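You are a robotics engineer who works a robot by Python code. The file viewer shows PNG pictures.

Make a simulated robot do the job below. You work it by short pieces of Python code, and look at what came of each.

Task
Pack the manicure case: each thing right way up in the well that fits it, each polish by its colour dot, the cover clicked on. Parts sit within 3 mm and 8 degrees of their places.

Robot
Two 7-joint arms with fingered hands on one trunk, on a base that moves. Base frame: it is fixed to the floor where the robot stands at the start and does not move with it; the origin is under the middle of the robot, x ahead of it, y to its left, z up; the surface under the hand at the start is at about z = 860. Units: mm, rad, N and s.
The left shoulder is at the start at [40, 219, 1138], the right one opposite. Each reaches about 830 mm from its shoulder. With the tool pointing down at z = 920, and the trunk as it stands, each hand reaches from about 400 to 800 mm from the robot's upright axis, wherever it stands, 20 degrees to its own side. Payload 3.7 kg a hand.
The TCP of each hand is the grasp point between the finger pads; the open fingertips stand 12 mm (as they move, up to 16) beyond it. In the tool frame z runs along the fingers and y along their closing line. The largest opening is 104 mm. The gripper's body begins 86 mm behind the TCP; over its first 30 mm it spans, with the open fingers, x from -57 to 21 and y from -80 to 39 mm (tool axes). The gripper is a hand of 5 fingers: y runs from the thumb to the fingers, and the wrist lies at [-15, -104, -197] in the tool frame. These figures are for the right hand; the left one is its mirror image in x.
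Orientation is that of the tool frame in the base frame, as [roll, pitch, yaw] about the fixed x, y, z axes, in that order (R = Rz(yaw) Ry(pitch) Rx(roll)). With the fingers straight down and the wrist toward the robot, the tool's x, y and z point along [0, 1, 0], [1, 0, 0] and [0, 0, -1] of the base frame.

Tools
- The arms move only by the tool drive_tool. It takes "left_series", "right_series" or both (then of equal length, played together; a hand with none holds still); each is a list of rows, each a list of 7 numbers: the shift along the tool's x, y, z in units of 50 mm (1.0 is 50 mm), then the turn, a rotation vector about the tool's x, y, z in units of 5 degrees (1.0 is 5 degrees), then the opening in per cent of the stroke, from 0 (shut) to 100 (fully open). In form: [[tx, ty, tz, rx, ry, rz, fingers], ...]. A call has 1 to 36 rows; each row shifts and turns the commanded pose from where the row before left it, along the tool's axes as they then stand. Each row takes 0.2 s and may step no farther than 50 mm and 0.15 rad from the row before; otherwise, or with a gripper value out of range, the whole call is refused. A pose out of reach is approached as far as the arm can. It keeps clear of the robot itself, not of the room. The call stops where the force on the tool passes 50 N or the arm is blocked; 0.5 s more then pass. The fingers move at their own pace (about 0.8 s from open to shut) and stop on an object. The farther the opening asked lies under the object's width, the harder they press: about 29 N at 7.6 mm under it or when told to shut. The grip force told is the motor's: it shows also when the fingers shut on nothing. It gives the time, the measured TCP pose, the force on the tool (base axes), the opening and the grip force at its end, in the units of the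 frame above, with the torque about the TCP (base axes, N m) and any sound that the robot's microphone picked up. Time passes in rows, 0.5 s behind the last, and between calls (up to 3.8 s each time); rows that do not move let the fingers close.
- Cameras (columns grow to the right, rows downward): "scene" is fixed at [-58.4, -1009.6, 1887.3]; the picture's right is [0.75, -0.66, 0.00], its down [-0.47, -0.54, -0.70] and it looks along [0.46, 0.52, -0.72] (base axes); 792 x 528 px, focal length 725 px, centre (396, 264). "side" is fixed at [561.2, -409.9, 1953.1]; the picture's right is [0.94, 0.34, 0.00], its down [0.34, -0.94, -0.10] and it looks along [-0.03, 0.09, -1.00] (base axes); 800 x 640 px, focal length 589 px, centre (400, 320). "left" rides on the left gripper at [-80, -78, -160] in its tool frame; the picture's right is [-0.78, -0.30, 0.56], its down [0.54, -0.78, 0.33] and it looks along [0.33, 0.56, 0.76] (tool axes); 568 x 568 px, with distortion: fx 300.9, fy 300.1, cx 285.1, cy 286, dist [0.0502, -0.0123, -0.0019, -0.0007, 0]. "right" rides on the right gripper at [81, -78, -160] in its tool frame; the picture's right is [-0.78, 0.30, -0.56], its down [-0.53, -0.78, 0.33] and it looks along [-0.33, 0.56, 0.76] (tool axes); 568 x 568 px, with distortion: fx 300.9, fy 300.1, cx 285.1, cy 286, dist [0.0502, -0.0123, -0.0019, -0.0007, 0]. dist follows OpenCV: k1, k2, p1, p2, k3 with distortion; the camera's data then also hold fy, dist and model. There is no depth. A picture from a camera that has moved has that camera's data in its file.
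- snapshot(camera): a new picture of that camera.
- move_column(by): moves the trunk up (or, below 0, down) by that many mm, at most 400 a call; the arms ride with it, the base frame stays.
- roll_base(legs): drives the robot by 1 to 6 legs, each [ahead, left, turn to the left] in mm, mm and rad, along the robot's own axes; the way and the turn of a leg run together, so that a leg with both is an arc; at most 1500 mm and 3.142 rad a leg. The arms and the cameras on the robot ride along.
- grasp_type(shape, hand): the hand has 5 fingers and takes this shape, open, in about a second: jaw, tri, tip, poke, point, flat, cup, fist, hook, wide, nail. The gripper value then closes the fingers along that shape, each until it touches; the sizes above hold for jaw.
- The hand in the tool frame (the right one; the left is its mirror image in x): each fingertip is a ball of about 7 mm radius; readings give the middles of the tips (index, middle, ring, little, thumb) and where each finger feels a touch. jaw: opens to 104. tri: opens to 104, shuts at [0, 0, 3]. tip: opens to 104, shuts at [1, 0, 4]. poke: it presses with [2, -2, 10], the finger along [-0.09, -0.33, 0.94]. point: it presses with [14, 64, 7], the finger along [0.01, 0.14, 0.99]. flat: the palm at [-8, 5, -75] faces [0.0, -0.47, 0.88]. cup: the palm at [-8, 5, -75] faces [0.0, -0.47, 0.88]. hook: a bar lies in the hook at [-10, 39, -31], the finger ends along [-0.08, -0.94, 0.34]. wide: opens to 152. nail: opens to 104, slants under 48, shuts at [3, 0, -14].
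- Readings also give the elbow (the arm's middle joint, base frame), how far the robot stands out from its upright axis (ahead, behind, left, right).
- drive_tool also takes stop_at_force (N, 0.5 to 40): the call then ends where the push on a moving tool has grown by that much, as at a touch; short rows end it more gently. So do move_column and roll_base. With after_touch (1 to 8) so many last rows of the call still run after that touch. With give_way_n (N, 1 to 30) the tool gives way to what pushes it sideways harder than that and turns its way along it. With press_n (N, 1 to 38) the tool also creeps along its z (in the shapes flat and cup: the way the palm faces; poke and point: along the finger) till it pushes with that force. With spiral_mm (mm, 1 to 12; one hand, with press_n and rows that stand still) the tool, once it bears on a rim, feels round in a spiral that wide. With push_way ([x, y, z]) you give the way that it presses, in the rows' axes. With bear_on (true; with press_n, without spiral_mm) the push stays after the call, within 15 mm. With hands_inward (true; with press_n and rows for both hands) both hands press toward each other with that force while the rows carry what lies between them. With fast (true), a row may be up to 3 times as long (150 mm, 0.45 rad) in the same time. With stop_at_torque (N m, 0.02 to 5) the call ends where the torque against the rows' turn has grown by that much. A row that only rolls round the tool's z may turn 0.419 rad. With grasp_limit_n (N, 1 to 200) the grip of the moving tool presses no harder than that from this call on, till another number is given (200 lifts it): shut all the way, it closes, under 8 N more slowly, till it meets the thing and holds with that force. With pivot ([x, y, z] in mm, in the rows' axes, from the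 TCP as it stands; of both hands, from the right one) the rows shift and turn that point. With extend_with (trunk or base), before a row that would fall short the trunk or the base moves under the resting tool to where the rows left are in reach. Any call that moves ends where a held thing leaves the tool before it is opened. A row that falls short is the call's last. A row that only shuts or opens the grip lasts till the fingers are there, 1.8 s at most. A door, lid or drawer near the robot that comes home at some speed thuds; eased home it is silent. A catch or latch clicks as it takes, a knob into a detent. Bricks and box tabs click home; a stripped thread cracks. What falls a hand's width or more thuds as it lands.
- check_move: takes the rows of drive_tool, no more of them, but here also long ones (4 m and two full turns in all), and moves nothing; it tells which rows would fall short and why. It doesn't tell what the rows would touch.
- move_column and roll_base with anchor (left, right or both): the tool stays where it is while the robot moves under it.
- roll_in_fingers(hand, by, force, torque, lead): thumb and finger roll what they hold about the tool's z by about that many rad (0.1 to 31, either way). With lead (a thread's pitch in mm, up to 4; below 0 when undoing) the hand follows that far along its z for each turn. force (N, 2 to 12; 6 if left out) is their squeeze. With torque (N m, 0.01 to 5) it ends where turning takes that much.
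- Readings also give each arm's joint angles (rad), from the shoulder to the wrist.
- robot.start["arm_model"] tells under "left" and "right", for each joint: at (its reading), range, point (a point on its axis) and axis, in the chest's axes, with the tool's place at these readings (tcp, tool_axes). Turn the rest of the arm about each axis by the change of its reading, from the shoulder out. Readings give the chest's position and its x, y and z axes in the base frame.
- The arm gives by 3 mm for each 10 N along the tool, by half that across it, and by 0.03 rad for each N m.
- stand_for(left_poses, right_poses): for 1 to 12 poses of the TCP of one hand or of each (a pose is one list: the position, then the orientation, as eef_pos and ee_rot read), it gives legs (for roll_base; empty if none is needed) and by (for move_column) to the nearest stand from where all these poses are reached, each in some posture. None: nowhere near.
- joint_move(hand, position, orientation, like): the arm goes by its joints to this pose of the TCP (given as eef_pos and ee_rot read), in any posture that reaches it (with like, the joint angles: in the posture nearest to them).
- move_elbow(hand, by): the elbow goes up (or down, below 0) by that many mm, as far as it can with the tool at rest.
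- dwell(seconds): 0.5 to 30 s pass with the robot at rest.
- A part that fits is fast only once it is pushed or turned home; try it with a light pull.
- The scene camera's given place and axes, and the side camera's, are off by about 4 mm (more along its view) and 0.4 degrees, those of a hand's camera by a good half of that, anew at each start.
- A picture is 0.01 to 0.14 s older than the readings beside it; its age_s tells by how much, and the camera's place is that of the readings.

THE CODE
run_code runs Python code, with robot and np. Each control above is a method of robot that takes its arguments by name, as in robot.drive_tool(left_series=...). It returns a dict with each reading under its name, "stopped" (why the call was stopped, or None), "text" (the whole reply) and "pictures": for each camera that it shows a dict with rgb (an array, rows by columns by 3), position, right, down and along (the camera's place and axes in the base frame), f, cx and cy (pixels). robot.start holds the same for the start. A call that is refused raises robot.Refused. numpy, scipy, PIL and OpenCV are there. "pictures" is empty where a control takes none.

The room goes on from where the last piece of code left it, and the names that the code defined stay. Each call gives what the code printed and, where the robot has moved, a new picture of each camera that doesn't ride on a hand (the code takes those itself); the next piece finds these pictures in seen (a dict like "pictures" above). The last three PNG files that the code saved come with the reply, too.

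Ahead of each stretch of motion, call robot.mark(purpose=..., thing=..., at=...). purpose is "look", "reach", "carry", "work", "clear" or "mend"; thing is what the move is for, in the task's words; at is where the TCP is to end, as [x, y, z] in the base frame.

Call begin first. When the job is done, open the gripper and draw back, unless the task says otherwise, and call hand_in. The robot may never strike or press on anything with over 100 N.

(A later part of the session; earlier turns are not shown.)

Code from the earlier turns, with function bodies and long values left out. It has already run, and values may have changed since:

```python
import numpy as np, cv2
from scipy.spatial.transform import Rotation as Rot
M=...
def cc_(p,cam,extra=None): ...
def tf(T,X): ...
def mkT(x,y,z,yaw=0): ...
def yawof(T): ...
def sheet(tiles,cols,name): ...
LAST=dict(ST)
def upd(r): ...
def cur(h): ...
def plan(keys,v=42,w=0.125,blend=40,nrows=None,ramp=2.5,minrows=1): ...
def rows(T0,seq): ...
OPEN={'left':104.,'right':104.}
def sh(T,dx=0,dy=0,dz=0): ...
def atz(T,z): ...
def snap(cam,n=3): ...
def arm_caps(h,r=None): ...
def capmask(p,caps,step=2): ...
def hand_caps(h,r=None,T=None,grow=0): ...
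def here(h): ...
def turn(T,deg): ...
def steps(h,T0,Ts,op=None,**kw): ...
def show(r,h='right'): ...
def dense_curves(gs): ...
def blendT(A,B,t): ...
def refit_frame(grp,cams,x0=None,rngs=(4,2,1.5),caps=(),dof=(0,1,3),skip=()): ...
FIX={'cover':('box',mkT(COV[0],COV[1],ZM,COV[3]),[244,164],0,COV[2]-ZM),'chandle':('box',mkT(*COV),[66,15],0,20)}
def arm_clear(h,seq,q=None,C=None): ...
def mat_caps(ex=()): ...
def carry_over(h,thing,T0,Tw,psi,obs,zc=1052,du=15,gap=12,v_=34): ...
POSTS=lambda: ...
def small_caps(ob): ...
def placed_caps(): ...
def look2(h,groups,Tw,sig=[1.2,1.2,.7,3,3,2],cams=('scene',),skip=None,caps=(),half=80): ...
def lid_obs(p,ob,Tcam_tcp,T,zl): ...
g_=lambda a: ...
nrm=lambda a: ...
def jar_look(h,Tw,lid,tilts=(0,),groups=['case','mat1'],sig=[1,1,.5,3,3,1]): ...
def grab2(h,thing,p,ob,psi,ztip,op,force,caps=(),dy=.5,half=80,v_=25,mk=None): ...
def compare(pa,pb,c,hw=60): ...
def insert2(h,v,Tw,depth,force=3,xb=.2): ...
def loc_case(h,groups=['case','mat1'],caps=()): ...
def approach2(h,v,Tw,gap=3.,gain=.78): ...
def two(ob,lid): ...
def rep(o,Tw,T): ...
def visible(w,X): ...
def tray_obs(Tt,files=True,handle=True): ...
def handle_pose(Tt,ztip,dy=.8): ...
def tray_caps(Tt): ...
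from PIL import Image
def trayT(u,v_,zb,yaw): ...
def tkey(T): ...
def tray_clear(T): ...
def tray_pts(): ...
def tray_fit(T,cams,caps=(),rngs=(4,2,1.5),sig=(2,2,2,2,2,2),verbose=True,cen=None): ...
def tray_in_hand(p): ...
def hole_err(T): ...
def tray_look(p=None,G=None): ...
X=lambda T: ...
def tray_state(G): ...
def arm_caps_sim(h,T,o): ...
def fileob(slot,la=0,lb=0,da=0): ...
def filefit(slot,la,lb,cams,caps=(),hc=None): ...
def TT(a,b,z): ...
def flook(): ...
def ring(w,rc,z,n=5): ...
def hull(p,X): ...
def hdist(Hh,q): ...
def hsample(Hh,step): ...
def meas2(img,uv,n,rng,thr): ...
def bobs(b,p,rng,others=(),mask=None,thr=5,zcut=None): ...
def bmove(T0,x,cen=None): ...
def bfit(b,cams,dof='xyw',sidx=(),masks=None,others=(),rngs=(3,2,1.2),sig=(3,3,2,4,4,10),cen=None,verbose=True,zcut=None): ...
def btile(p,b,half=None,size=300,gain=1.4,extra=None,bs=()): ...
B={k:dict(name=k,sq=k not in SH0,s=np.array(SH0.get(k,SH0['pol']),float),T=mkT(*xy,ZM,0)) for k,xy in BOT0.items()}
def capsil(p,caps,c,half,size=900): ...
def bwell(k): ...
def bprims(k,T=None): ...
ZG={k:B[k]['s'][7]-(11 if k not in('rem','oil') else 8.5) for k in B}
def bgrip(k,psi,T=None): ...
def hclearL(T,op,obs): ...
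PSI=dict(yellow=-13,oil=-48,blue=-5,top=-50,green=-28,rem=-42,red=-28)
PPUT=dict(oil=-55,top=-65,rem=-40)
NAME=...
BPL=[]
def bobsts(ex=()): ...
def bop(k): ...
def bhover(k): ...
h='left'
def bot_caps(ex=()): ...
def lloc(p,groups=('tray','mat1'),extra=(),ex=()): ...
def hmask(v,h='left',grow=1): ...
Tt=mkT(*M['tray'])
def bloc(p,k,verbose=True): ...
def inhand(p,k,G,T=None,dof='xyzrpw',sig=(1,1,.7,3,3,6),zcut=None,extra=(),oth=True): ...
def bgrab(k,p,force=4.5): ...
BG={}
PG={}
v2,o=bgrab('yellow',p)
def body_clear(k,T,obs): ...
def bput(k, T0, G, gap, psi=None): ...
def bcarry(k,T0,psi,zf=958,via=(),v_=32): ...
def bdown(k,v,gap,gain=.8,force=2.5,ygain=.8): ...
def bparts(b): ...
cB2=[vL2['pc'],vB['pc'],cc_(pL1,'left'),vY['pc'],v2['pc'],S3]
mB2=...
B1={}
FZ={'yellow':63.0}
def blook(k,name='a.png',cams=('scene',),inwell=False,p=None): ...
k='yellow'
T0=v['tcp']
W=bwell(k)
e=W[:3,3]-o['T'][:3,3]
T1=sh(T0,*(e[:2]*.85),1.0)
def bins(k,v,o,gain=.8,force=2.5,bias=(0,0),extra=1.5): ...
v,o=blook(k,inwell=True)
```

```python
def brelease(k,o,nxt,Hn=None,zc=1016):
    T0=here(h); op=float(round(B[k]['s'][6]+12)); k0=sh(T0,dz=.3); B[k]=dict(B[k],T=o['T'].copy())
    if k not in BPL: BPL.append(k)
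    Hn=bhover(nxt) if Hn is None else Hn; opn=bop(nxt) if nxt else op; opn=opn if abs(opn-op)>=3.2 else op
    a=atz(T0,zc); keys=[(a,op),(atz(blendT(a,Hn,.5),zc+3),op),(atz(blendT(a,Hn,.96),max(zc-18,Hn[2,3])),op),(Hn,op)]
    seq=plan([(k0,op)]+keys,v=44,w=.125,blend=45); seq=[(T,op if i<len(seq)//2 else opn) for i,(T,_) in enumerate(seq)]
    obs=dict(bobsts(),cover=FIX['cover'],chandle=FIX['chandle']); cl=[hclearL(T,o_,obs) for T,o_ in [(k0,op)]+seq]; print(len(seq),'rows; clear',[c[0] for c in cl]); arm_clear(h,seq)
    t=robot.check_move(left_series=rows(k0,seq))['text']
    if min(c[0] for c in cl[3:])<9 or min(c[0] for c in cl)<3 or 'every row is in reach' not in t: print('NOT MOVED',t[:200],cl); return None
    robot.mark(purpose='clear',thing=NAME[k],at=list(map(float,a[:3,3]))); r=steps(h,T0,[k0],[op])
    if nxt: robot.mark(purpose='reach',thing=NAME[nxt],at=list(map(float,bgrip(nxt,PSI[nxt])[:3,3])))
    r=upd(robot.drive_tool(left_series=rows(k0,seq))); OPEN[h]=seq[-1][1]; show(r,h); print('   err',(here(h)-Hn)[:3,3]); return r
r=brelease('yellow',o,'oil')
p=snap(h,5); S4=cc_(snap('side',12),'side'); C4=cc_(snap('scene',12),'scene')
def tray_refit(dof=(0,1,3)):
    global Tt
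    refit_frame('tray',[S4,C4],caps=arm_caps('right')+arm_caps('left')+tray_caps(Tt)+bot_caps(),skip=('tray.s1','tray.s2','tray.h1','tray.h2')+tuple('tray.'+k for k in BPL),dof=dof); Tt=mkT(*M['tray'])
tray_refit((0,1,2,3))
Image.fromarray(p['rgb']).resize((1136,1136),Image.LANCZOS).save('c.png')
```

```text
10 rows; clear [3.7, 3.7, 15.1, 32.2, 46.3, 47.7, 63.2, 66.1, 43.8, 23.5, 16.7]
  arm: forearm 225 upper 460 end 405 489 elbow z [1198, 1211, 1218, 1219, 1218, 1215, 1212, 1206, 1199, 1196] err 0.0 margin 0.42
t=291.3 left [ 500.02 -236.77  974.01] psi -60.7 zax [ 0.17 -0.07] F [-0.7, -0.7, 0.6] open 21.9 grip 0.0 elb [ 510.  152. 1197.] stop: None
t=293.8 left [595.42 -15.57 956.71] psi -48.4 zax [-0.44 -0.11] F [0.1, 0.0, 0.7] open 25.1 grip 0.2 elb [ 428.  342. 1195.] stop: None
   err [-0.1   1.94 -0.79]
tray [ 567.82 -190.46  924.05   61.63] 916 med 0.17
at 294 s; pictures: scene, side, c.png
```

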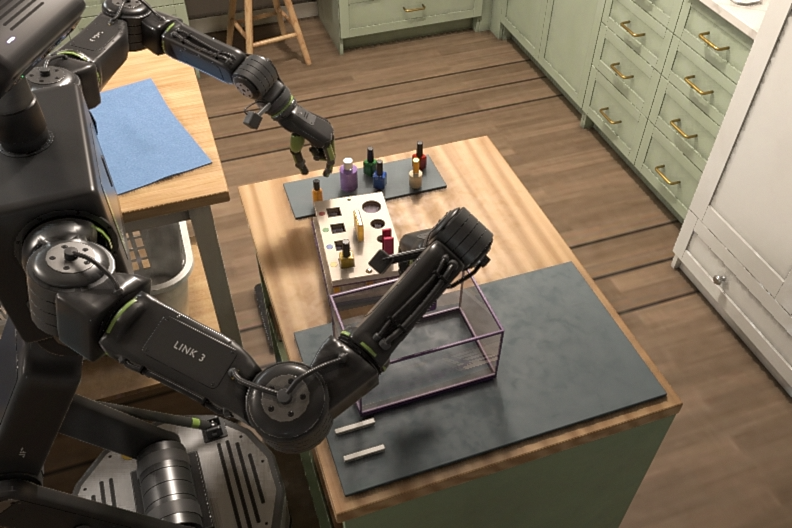

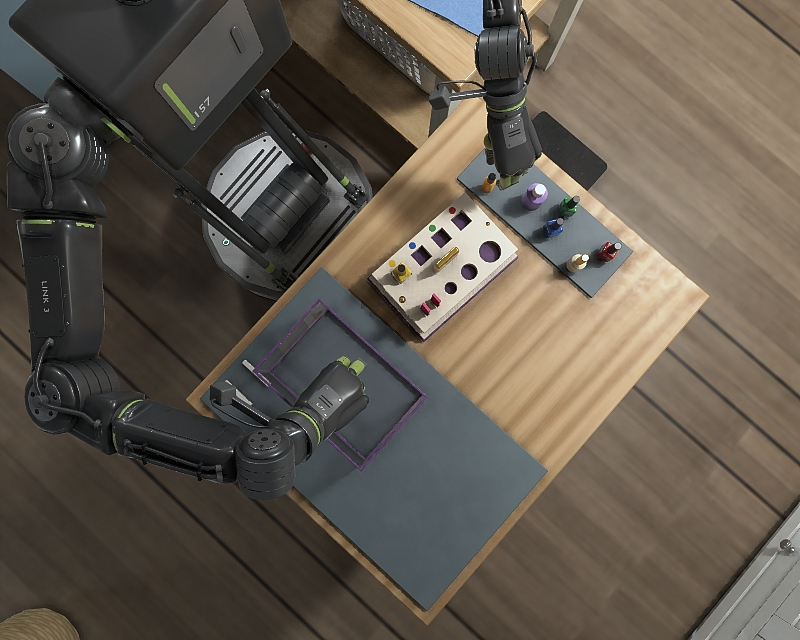

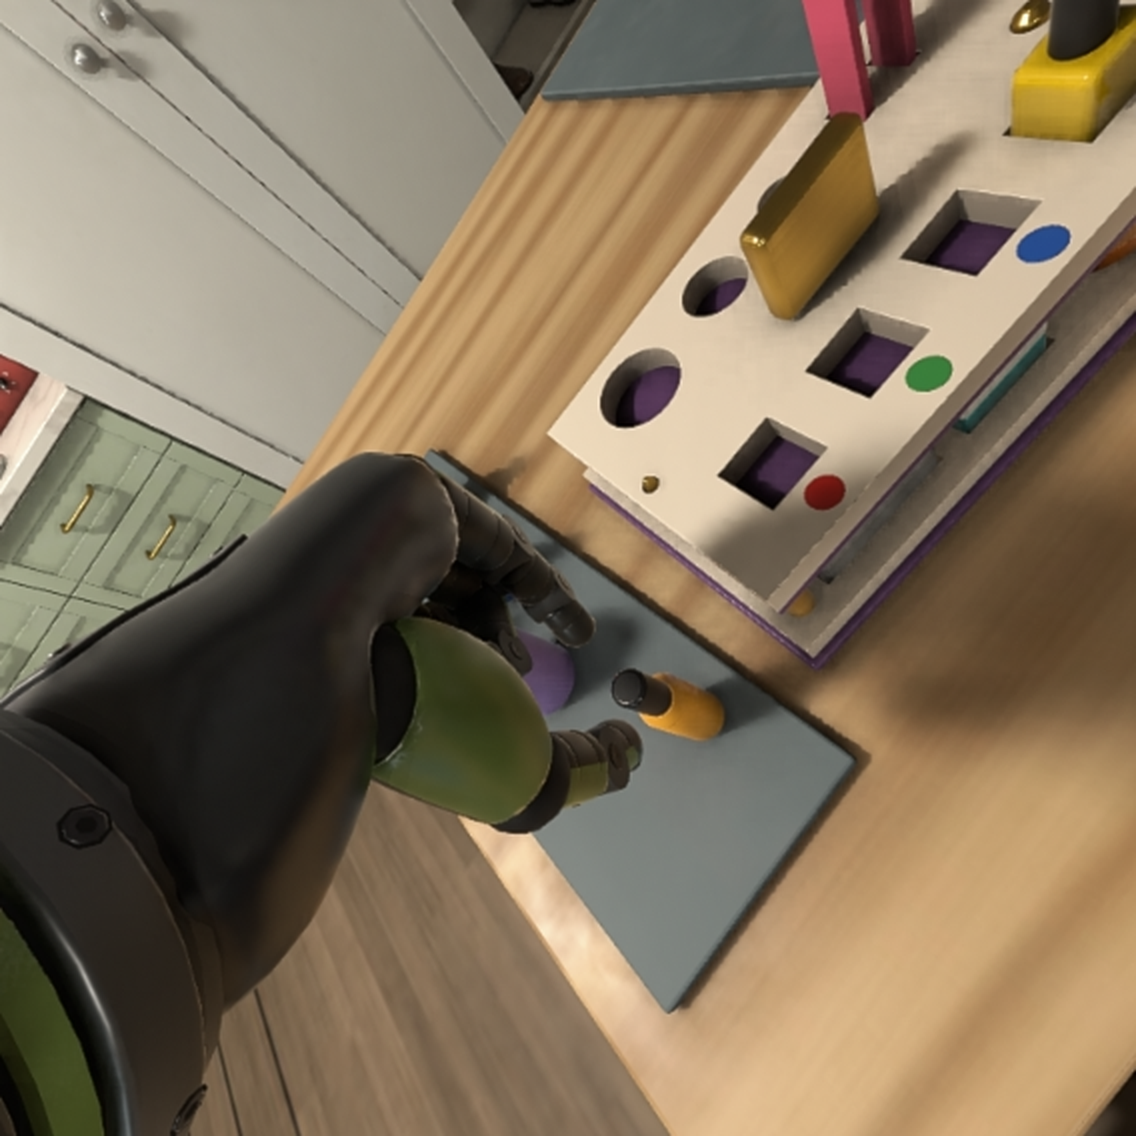

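```python
WD=14.2
def bgrab2(k,p,force=4.5):
    out=bgrab(k,p,force)
    if out is None: return None
    v2,o=out; _,o,G=inhand(v2['p'],k,np.linalg.inv(v2['tcp'])@B[k]['T'],v2['tcp'],sig=(1,1,.15,1,1,4)); BG[k]=G; FZ[k]=G[2,3]; return v2,o
k='oil'; v2,o=bgrab2(k,p); t1=btile(v2['pc'],o,70,900); Image.fromarray(t1).save('b.png')
tc=LAST['left_touch']; print(tc)
if tc[0] is not None and tc[4] is not None and abs(tf(BG[k],[0,0,ZG[k]])[0])<1.6:
    r=bcarry(k,v2['tcp'],PPUT[k],via=[(.68,tf(Tt,[42,-36,0])[:2])])
    if r and not r['stopped']: v,o=blook(k)
```

```text
tcp by oil [598.46 -16.4  956.13] off [ 0.46 -0.4  -0.47] 98 114
  tcp by oil [595.34 -18.53 931.54] off [ 0.14  0.77 -0.46] 94 109
  to go [ 0.38  0.79 -2.94] in tool [ 0.81 -0.33  2.94] touch None
t=296.7 left [595.44 -17.23 928.64] psi -47.5 zax [ 0.1  -0.03] F [1.2, 0.1, 0.6] open 6.5 grip 4.5 elb [ 433.  339. 1189.] stop: None
    ['left_mean force: [0.18, -0.15, 0.34]', 'left_touch: [[-0.3, 7.8, 4.4], -, -, -, [1.7, -6.2, 3.0]]']
[-1.5, 13.0, 4.7] [0.1, -10.4, 2.6]
  in hand: foot [-0.15 -1.6  61.02] cap [ 0.65 -0.02  2.94] tilt [0.79 1.57] yaw 0.0 world tilt [ 1.51 -0.6 ] 73 88
  in hand: foot [ 0.11 -1.36 61.75] cap [1.02 0.35 3.68] tilt [0.9  1.69] yaw 0.0 world tilt [ 1.68 -0.62] 69 87
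[[-0.3, 7.8, 4.4], None, None, None, [1.7, -6.2, 3.0]]
  arm: forearm 258 upper 464 end 258 464 elbow z [1188, 1194, 1204, 1213, 1218, 1219, 1219, 1220, 1220, 1220, 1219, 1212, 1209] err 0.0 margin 0.45
13 rows (16.7, 'tray') (16.5, 'fileA') psi -55.0
t=300.4 left [ 592.84 -233.13  997.57] psi -55.2 zax [0.14 0.21] F [-0.6, 0.3, 0.5] open 6.6 grip 4.5 elb [ 512.  151. 1211.] stop: None
    ['left_touch: [[-0.5, 8.4, 3.6], -, -, -, [-0.6, -6.2, 4.1]]']
   err [-1.26 -0.1   0.77]
  located: 215/347 pts, med 0.28 px; tcp [ 591.99 -234.37  998.15] d [-0.61 -1.61  1.85  0.08 -0.08  0.04]
  in hand: foot [-0.35 -3.06 61.69] cap [0.94 0.04 3.69] tilt [1.27 3.05] yaw -7.6 world tilt [ 2.62 -2.03] 70 83
  vs well: foot [-1.5   2.91 26.61] shoulder [-1.92  0.34] yaw 20.8 tilt [-0.54 -3.27]
at 300 s; pictures: scene, side, b.png, a.png
```

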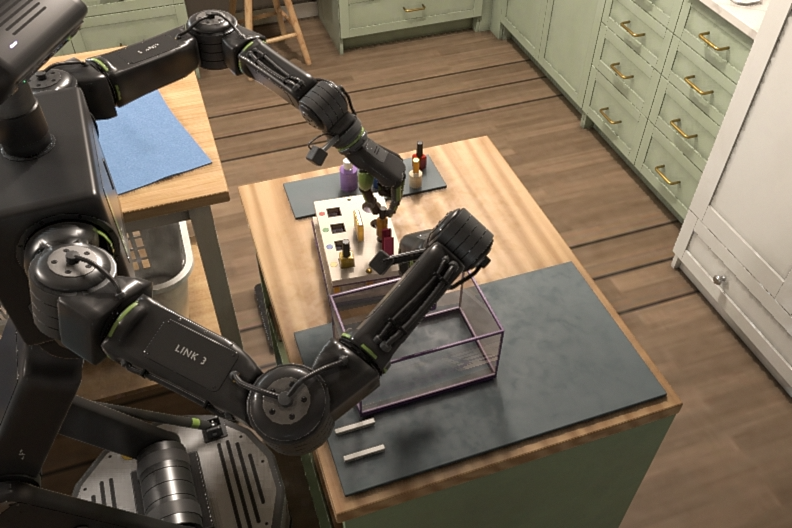

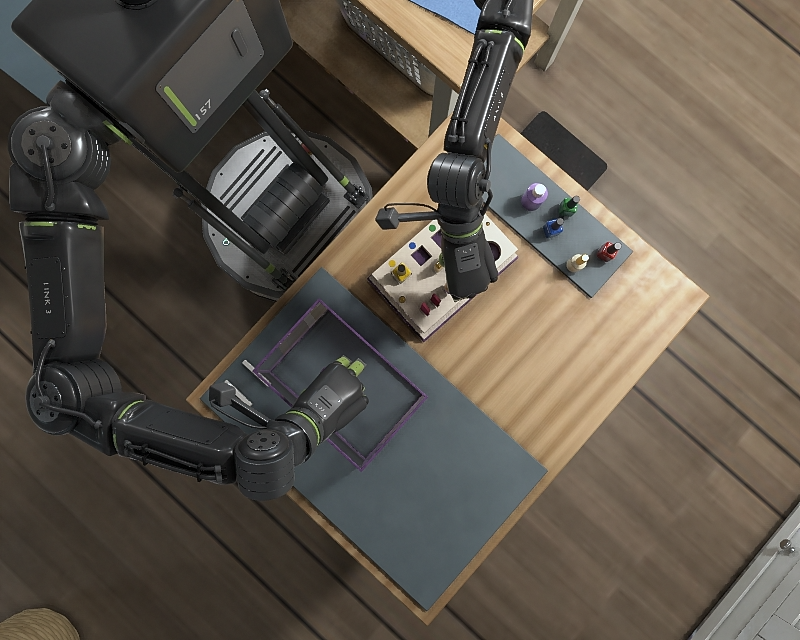

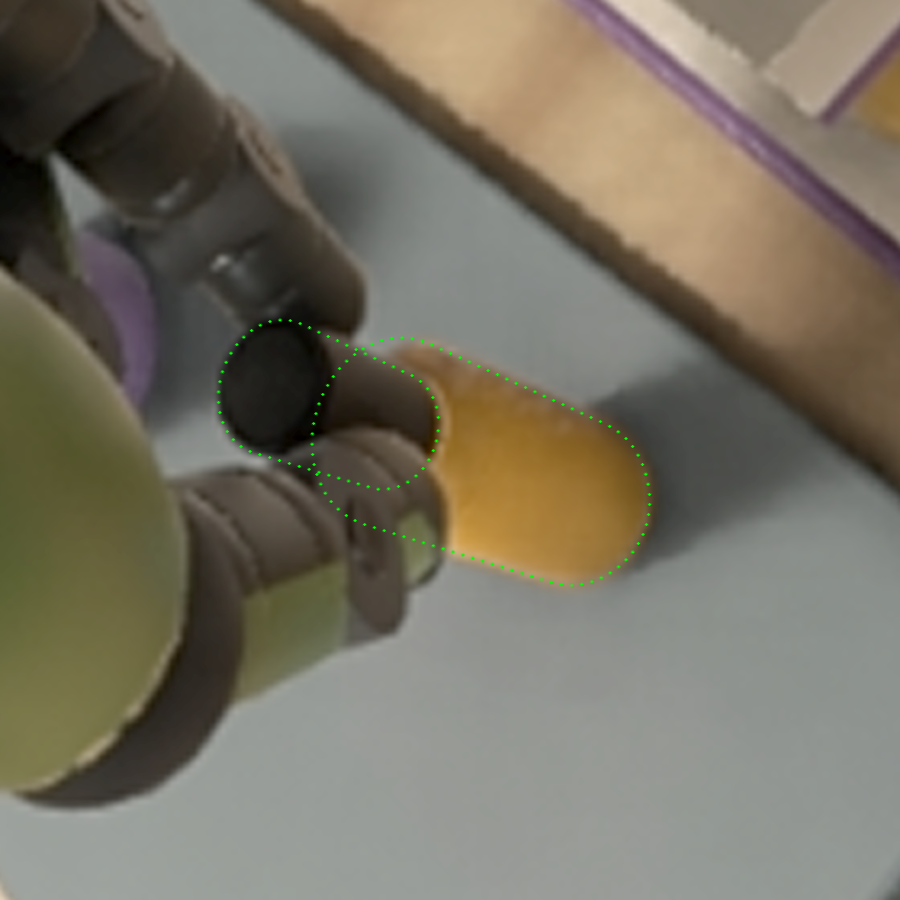

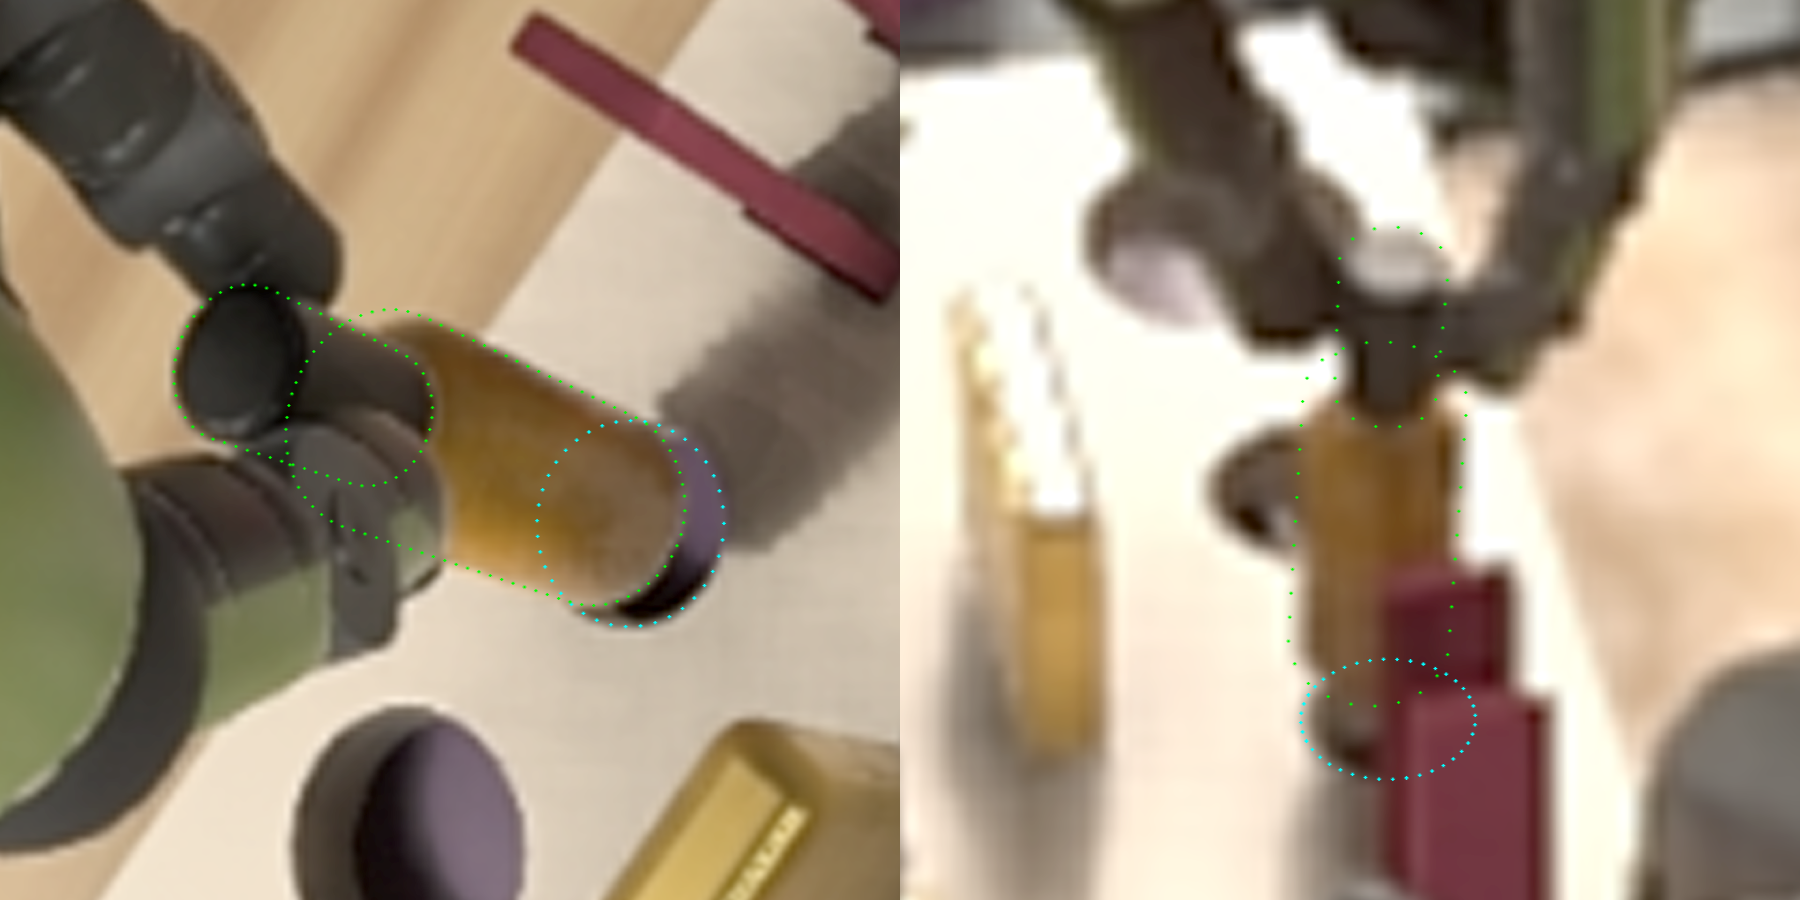

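```python
def bjoint(k,v,o,sidx=(),cams=('scene',),zcut=None,name='a.png',zs=.25):
    cs=[v['pc']]+[cc_(snap(c,16),c) for c in cams]; ms=[capmask(c,hand_caps(h,T=v['tcp'],grow=.5 if i==0 else 2.5)+(tray_caps(Tt)[:2] if i==0 else tray_caps(Tt)+arm_caps('right')),4) for i,c in enumerate(cs)]
    o=bfit(o,cs,'xyzrpw',sidx,ms,[B[j] for j in B if j!=k],(2,1.5,1.2),sig=(1,1,zs,3,3,6),cen=v['tcp'][:3,3],zcut=zcut)
    D=np.linalg.inv(bwell(k))@o['T']; print('  joint vs well: foot',D[:3,3],'shoulder',tf(D,[0,0,o['s'][3]])[:2],'yaw %.1f'%((yawof(D)+45)%90-45),'tilt',np.degrees(D[:2,2]))
    Xw=dense_curves(['tray'])['tray.'+k][0]; sheet([btile(cs[0],o,60,900,extra=Xw)]+[btile(c,o,25,900,extra=Xw) for c in cs[1:2]],2,name); return o
o2=bjoint(k,v,o); o3=bjoint(k,v,o,sidx=(1,3,7))
sheet(compare(PG[k],v['p'],(325,360),60),3,'b.png')
```

```text
oil [ 590.24 -231.84  936.44] yaw -7.6 tilt [ 2.53 -1.99] 84/108 med 0.20 sd [0.22 0.15 0.23 0.22 0.27]
  joint vs well: foot [-1.49  2.8  26.59] shoulder [-1.91  0.31] yaw 20.8 tilt [-0.55 -3.17]
  oil [ 590.76 -231.96  936.43] yaw -7.6 tilt [ 1.95 -1.85] 89/109 med 0.18 sd [0.47 0.16 0.25 0.27 0.88] s [20.3   1.41 20.3  44.92  0.   12.6  13.4  67.11]
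  joint vs well: foot [-1.35  2.28 26.58] shoulder [-1.9   0.24] yaw 20.8 tilt [-0.7 -2.6]
at 300 s; pictures: a.png, b.png
```

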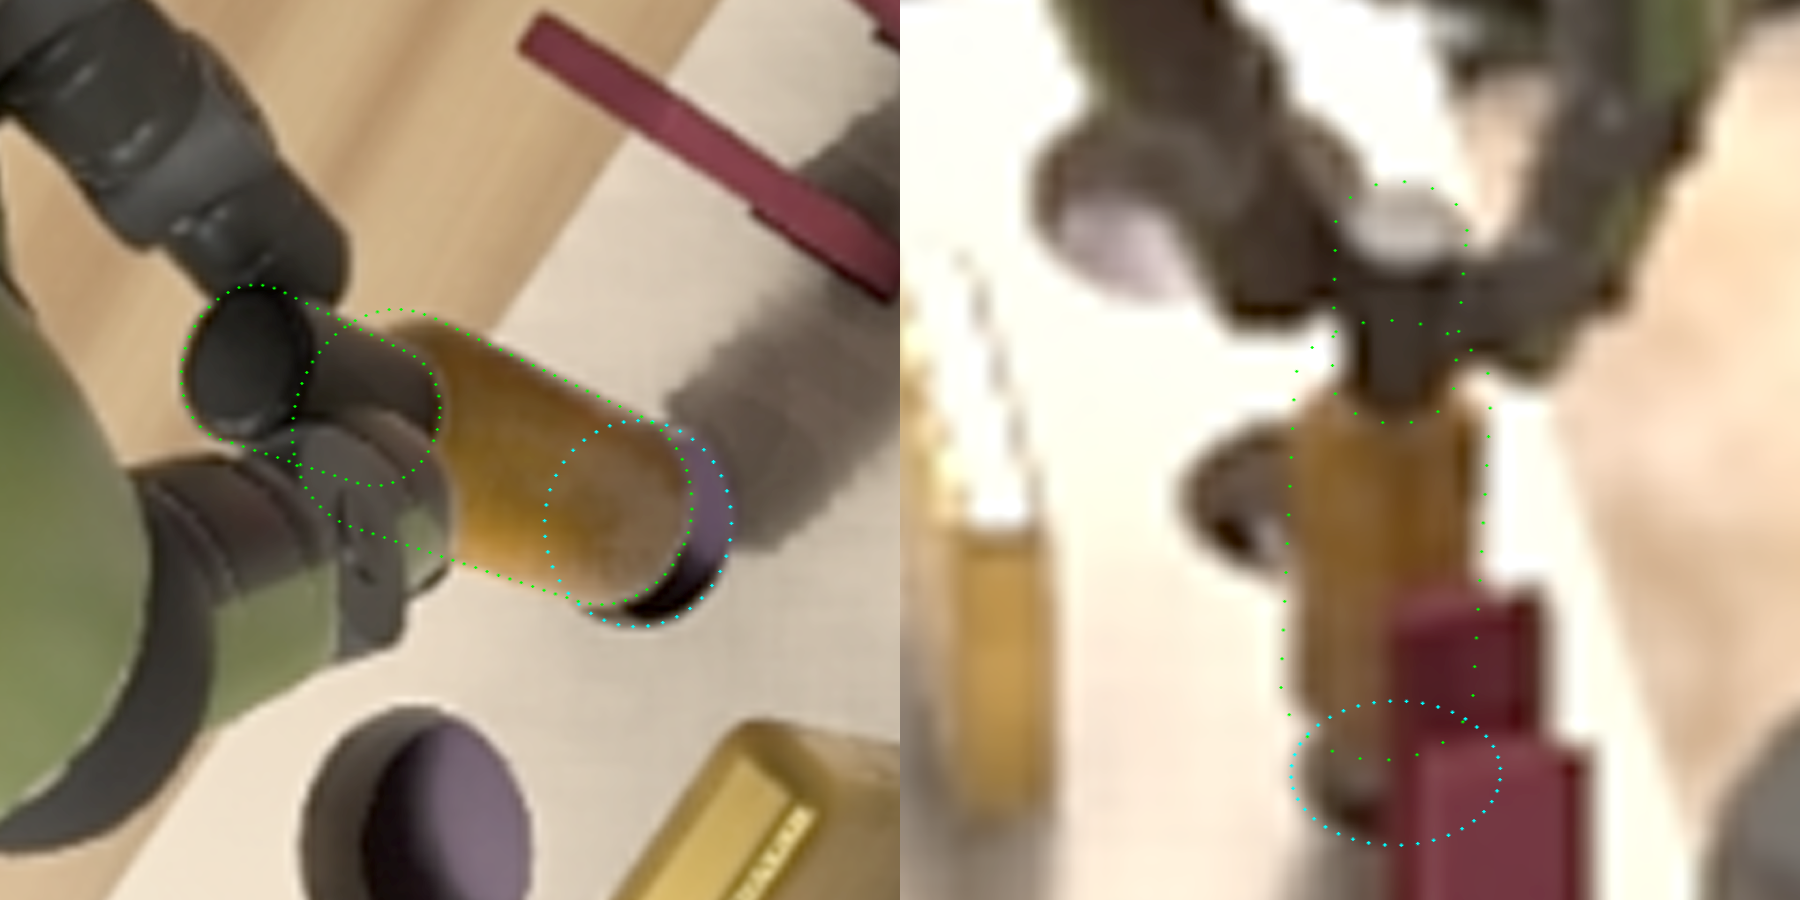

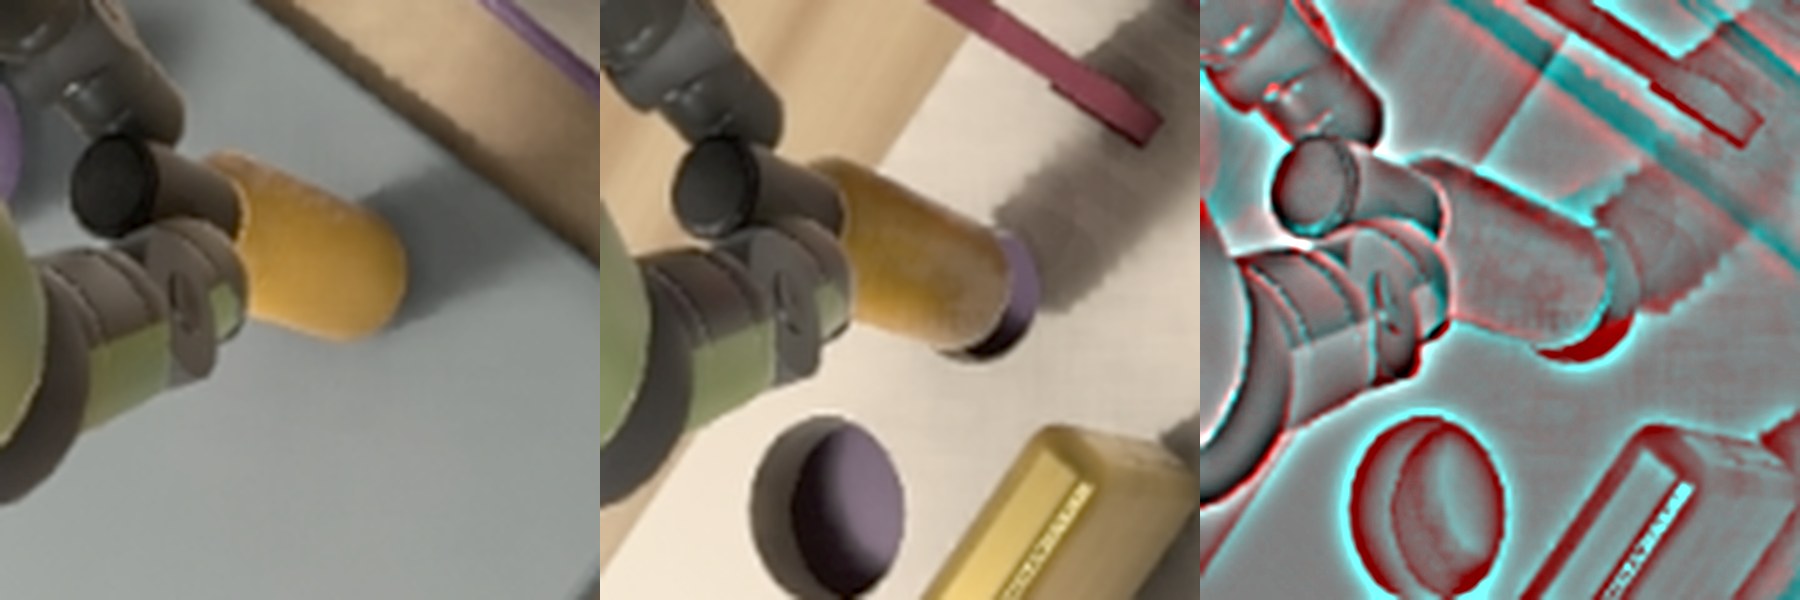

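```python
def bappr(k,v,o,gap=2.,gain=.85,lev=.8):
    T0=v['tcp']; G=np.linalg.inv(T0)@o['T']; W=bwell(k); z=o['T'][:3,2]; ax=np.cross(z,[0,0,1.]); R=Rot.from_rotvec(ax*lev if np.linalg.norm(ax)>np.radians(1.) else ax*0).as_matrix()
    T=T0.copy(); T[:3,:3]=R@T0[:3,:3]
    if B[k]['sq']: T=turn(T,(((yawof(W)-yawof(T@G))+45)%90-45)*.9)
    e=W[:3,3]+[0,0,WD+gap]-(T@G)[:3,3]; T[:3,3]+=e*[gain,gain,1]
    r=steps(h,T0,[atz(blendT(T0,T,.6),T0[2,3]*.7+T[2,3]*.3),atz(T,T0[2,3]*.25+T[2,3]*.75),T]); return r
B['oil']['s'][1]=1.6; BG[k]=np.linalg.inv(v['tcp'])@o3['T']
r=bappr(k,v,o3); v,o=blook(k); o2=bjoint(k,v,o,name='a.png')
```

```text
t=301.4 left [ 593.39 -232.67  986.75] psi -55.1 zax [ 1.4  -1.51] F [0.3, -0.1, -1.1] open 6.5 grip 4.8 elb [ 509.  162. 1199.] stop: None
    ['left_touch: [[0.4, 8.1, 4.3], -, -, -, [0.2, -6.3, 2.6]]']
  located: 188/307 pts, med 0.28 px; tcp [ 593.61 -232.38  987.6 ] d [-0.06 -1.08 -0.    0.05 -0.04 -0.06]
  in hand: foot [-2.39 -5.25 61.52] cap [ 0.92 -0.    3.75] tilt [3.26 5.18] yaw -7.6 world tilt [ 4.14 -0.97] 53 90
  vs well: foot [-0.71  3.18 16.06] shoulder [ 0.17 -0.04] yaw 20.8 tilt [ 1.11 -4.1 ]
  oil [ 590.31 -230.95  925.86] yaw -7.6 tilt [ 4.17 -1.03] 57/108 med 0.32 sd [0.26 0.17 0.24 0.25 0.3 ]
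  joint vs well: foot [-0.68  3.16 16.01] shoulder [ 0.17 -0.11] yaw 20.8 tilt [ 1.08 -4.16]
at 301 s; pictures: scene, side, a.png
```

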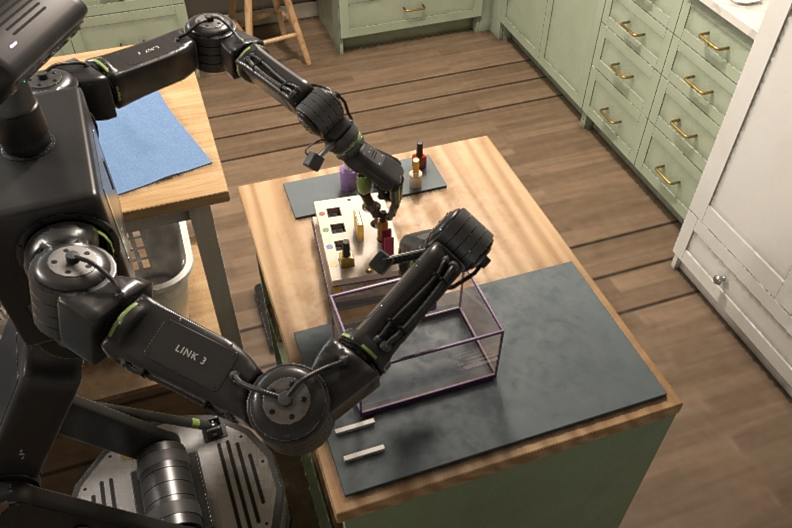

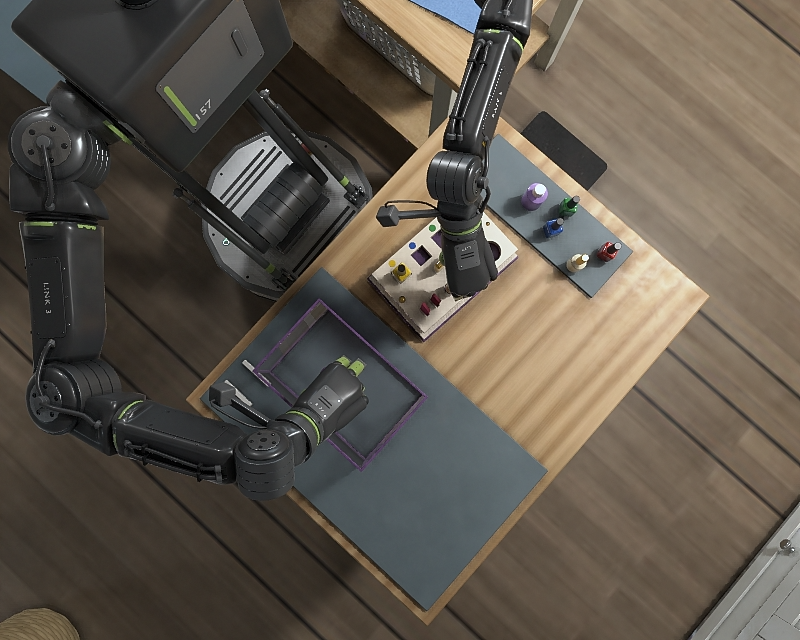

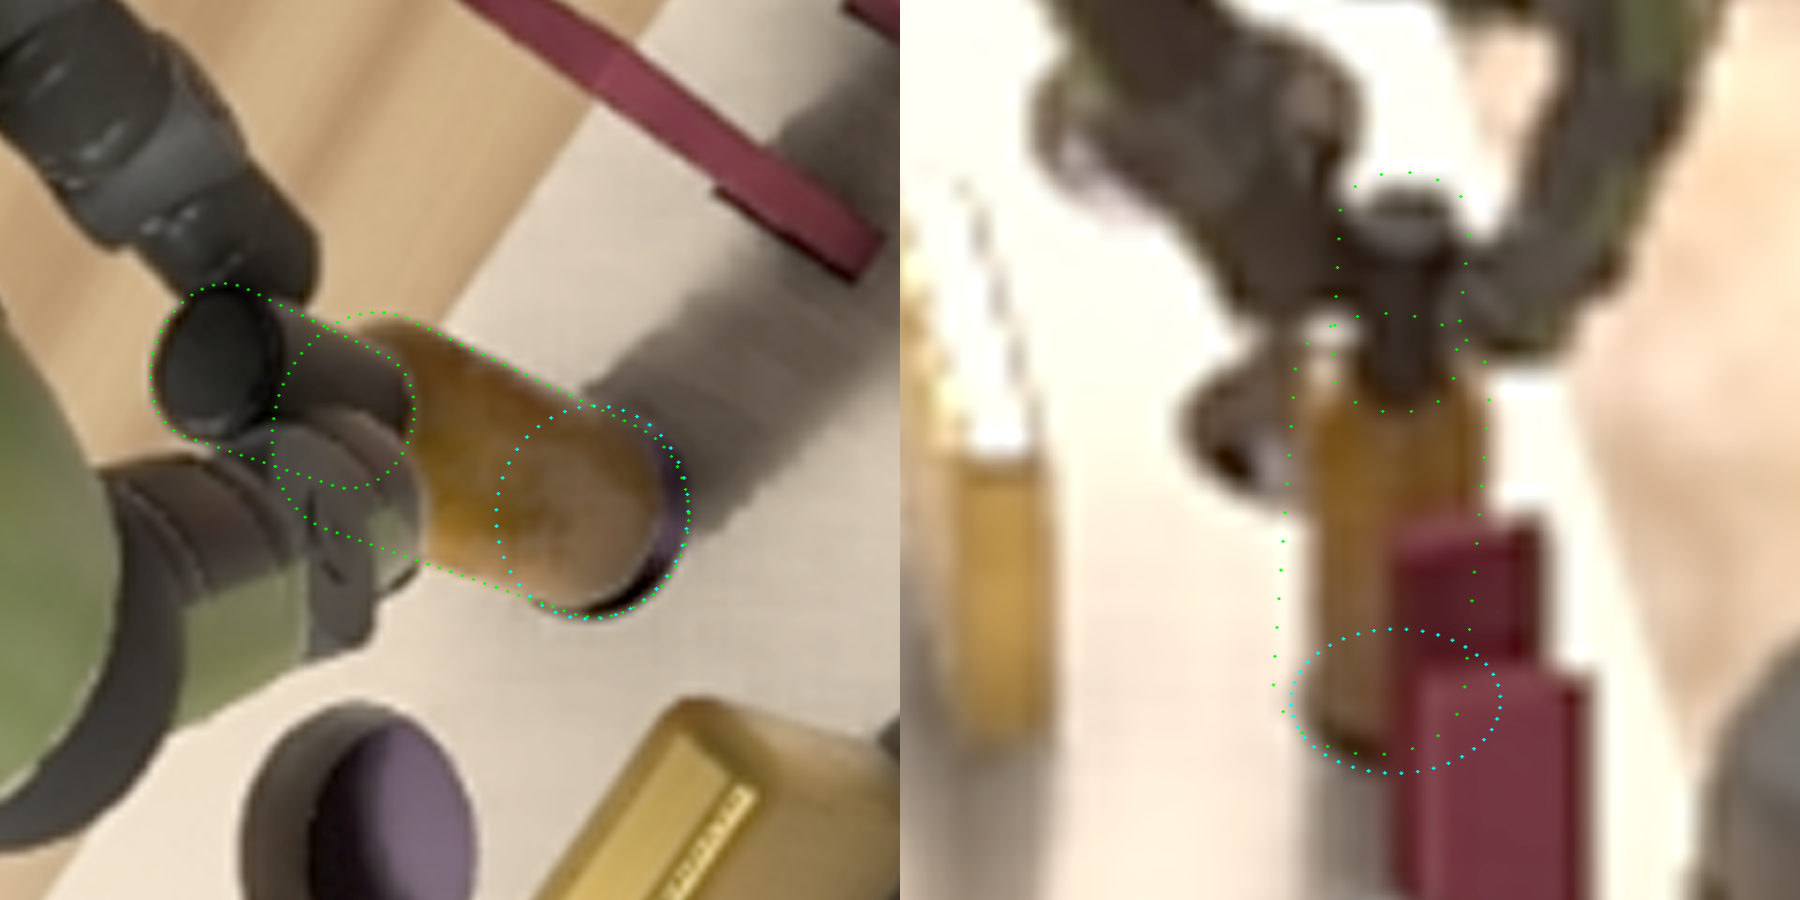

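```python
def bnear(k,G,name='a.png',p=None,inwell=False):
    p=p or snap(h,6); Tb=here(h)@G; s=B[k]['s']
    v=lloc(p,['tray'],[(tf(Tb,[0,0,8]),tf(Tb,[0,0,s[3]-7]),s[2]*(.8 if B[k]['sq'] else .66)),(tf(Tb,[0,0,s[3]]),tf(Tb,[0,0,s[7]]),s[5]*.7)],[k])
    o0=dict(B[k],T=v['tcp']@G); zc=Tt[2,3]+2.5-o0['T'][2,3]; zc=zc if inwell and zc>3 else None
    m_=capmask(v['pc'],hand_caps(h,T=v['tcp'],grow=.5)+tray_caps(Tt)[:2],4)
    o=bfit(o0,[v['pc']],'xyzrpw',(),[m_],[B[j] for j in B if j!=k],(1.4,1.1,1.1) if not inwell else (2.5,1.5,1.1),sig=(.5,.5,.1,1,1,2) if not inwell else (1,1,1,3,3,3),cen=v['tcp'][:3,3],zcut=zc,verbose=False)
    for nm,o_ in (('kept',o0),('fit ',o)):
        D=np.linalg.inv(bwell(k))@o_['T']; print('  ',nm,'vs well: foot',D[:3,3],'shoulder',tf(D,[0,0,s[3]])[:2],'yaw %.1f'%((yawof(D)+45)%90-45),'tilt',np.degrees(D[:2,2]),o_.get('score'),o_.get('n'))
    Xw=dense_curves(['tray'])['tray.'+k][0]; sheet([btile(v['pc'],o,60,900,extra=Xw),btile(cc_(snap('scene',12),'scene'),o,25,900,extra=Xw)],2,name); return v,o
Gk=np.linalg.inv(cur(h))@cur(h)@np.eye(4)
Gk=np.eye(4)
# in-hand pose from the hover picture again
vprev_p=None
_,_,Gg=inhand(PG[k],k,np.linalg.inv(v2['tcp'])@B[k]['T'],v2['tcp'],sig=(1,1,.15,1,1,4))
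Gk=Gg.copy(); Rr=Rot.from_euler('xy',[-1.3,.3],degrees=True).as_matrix()
c=tf(Gg,[0,0,ZG[k]]); z=np.array([np.radians(.9),np.radians(2.5),-1.]); z/=np.linalg.norm(z); Rq=Rot.align_vectors([z],[Gg[:3,2]])[0].as_matrix(); Gk[:3,:3]=Rq@Gg[:3,:3]; Gk[:3,3]=np.array([.95,.05,3.7])-z*ZG[k]
v,o=bnear(k,Gk)
```

```text
in hand: foot [ 0.38 -1.03 61.76] cap [0.97 0.27 3.68] tilt [0.59 1.28] yaw 0.0 world tilt [ 1.17 -0.53] 62 80
  located: 191/309 pts, med 0.29 px; tcp [ 593.62 -232.37  987.61] d [-0.05 -1.07  0.02  0.05 -0.04 -0.06]
   kept vs well: foot [ 0.22 -0.39 15.97] shoulder [ 0.39 -0.89] yaw 20.8 tilt [ 0.21 -0.64] 273 407
   fit  vs well: foot [ 0.15 -0.01 15.98] shoulder [ 0.38 -0.79] yaw 20.8 tilt [ 0.3  -0.99] 64 81
at 301 s; pictures: a.png
```

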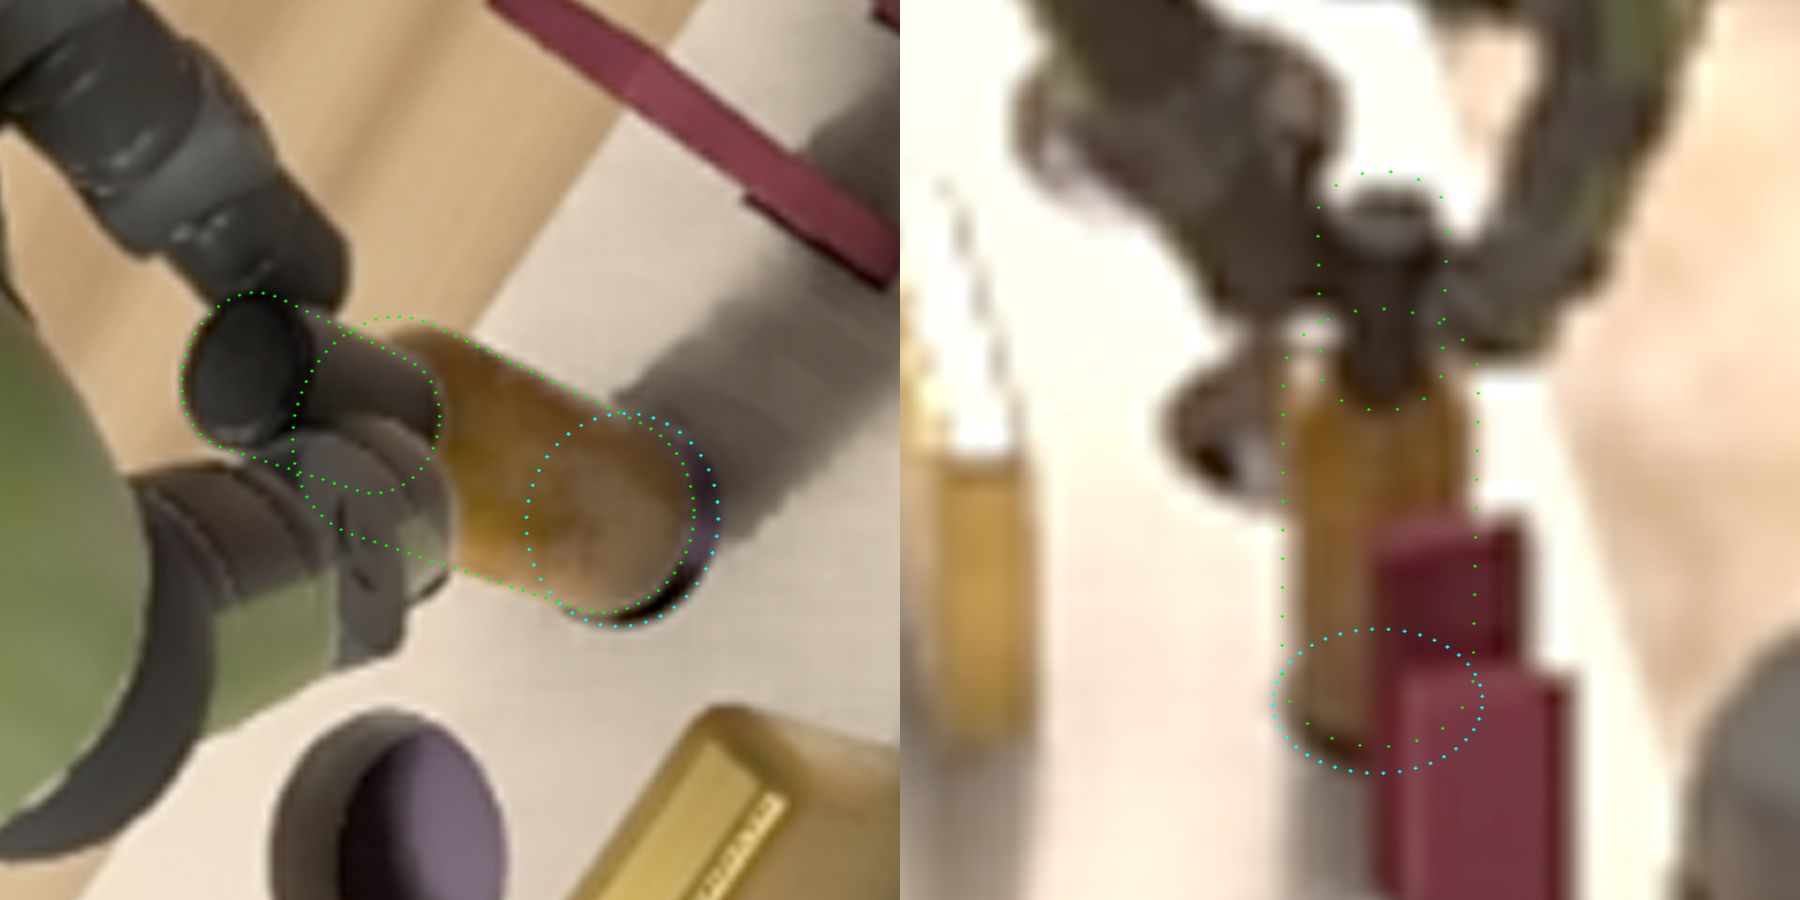

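```python
BG[k]=np.linalg.inv(v['tcp'])@o['T']
r=bins(k,v,o,bias=(0,.15)); v,o=bnear(k,BG[k],inwell=True)
```

```text
t=303.5 left [ 594.02 -232.17  972.81] psi -55.1 zax [ 1.4  -1.51] F [0.3, 1.1, 1.6] open 6.9 grip 4.2 elb [ 508.  161. 1190.] stop: stopped in row 6 (left hand): the force on the tool changed by as much as was asked; the c
    ['left_touch: [[0.6, 6.7, 4.2], -, -, -, [1.4, -7.5, 3.4]]']
   foot now 1.2 over the floor
  located: 157/265 pts, med 0.30 px; tcp [ 593.86 -231.94  971.15] d [ 0.31 -0.71  1.85  0.03 -0.08  0.06]
   kept vs well: foot [ 0.71  0.01 -0.48] shoulder [ 0.9  -0.79] yaw 20.7 tilt [ 0.23 -1.02] 273 407
   fit  vs well: foot [-0.25 -0.36 -0.33] shoulder [ 1.18 -0.76] yaw 20.7 tilt [ 1.81 -0.5 ] 42 54
at 304 s; pictures: scene, side, a.png
```

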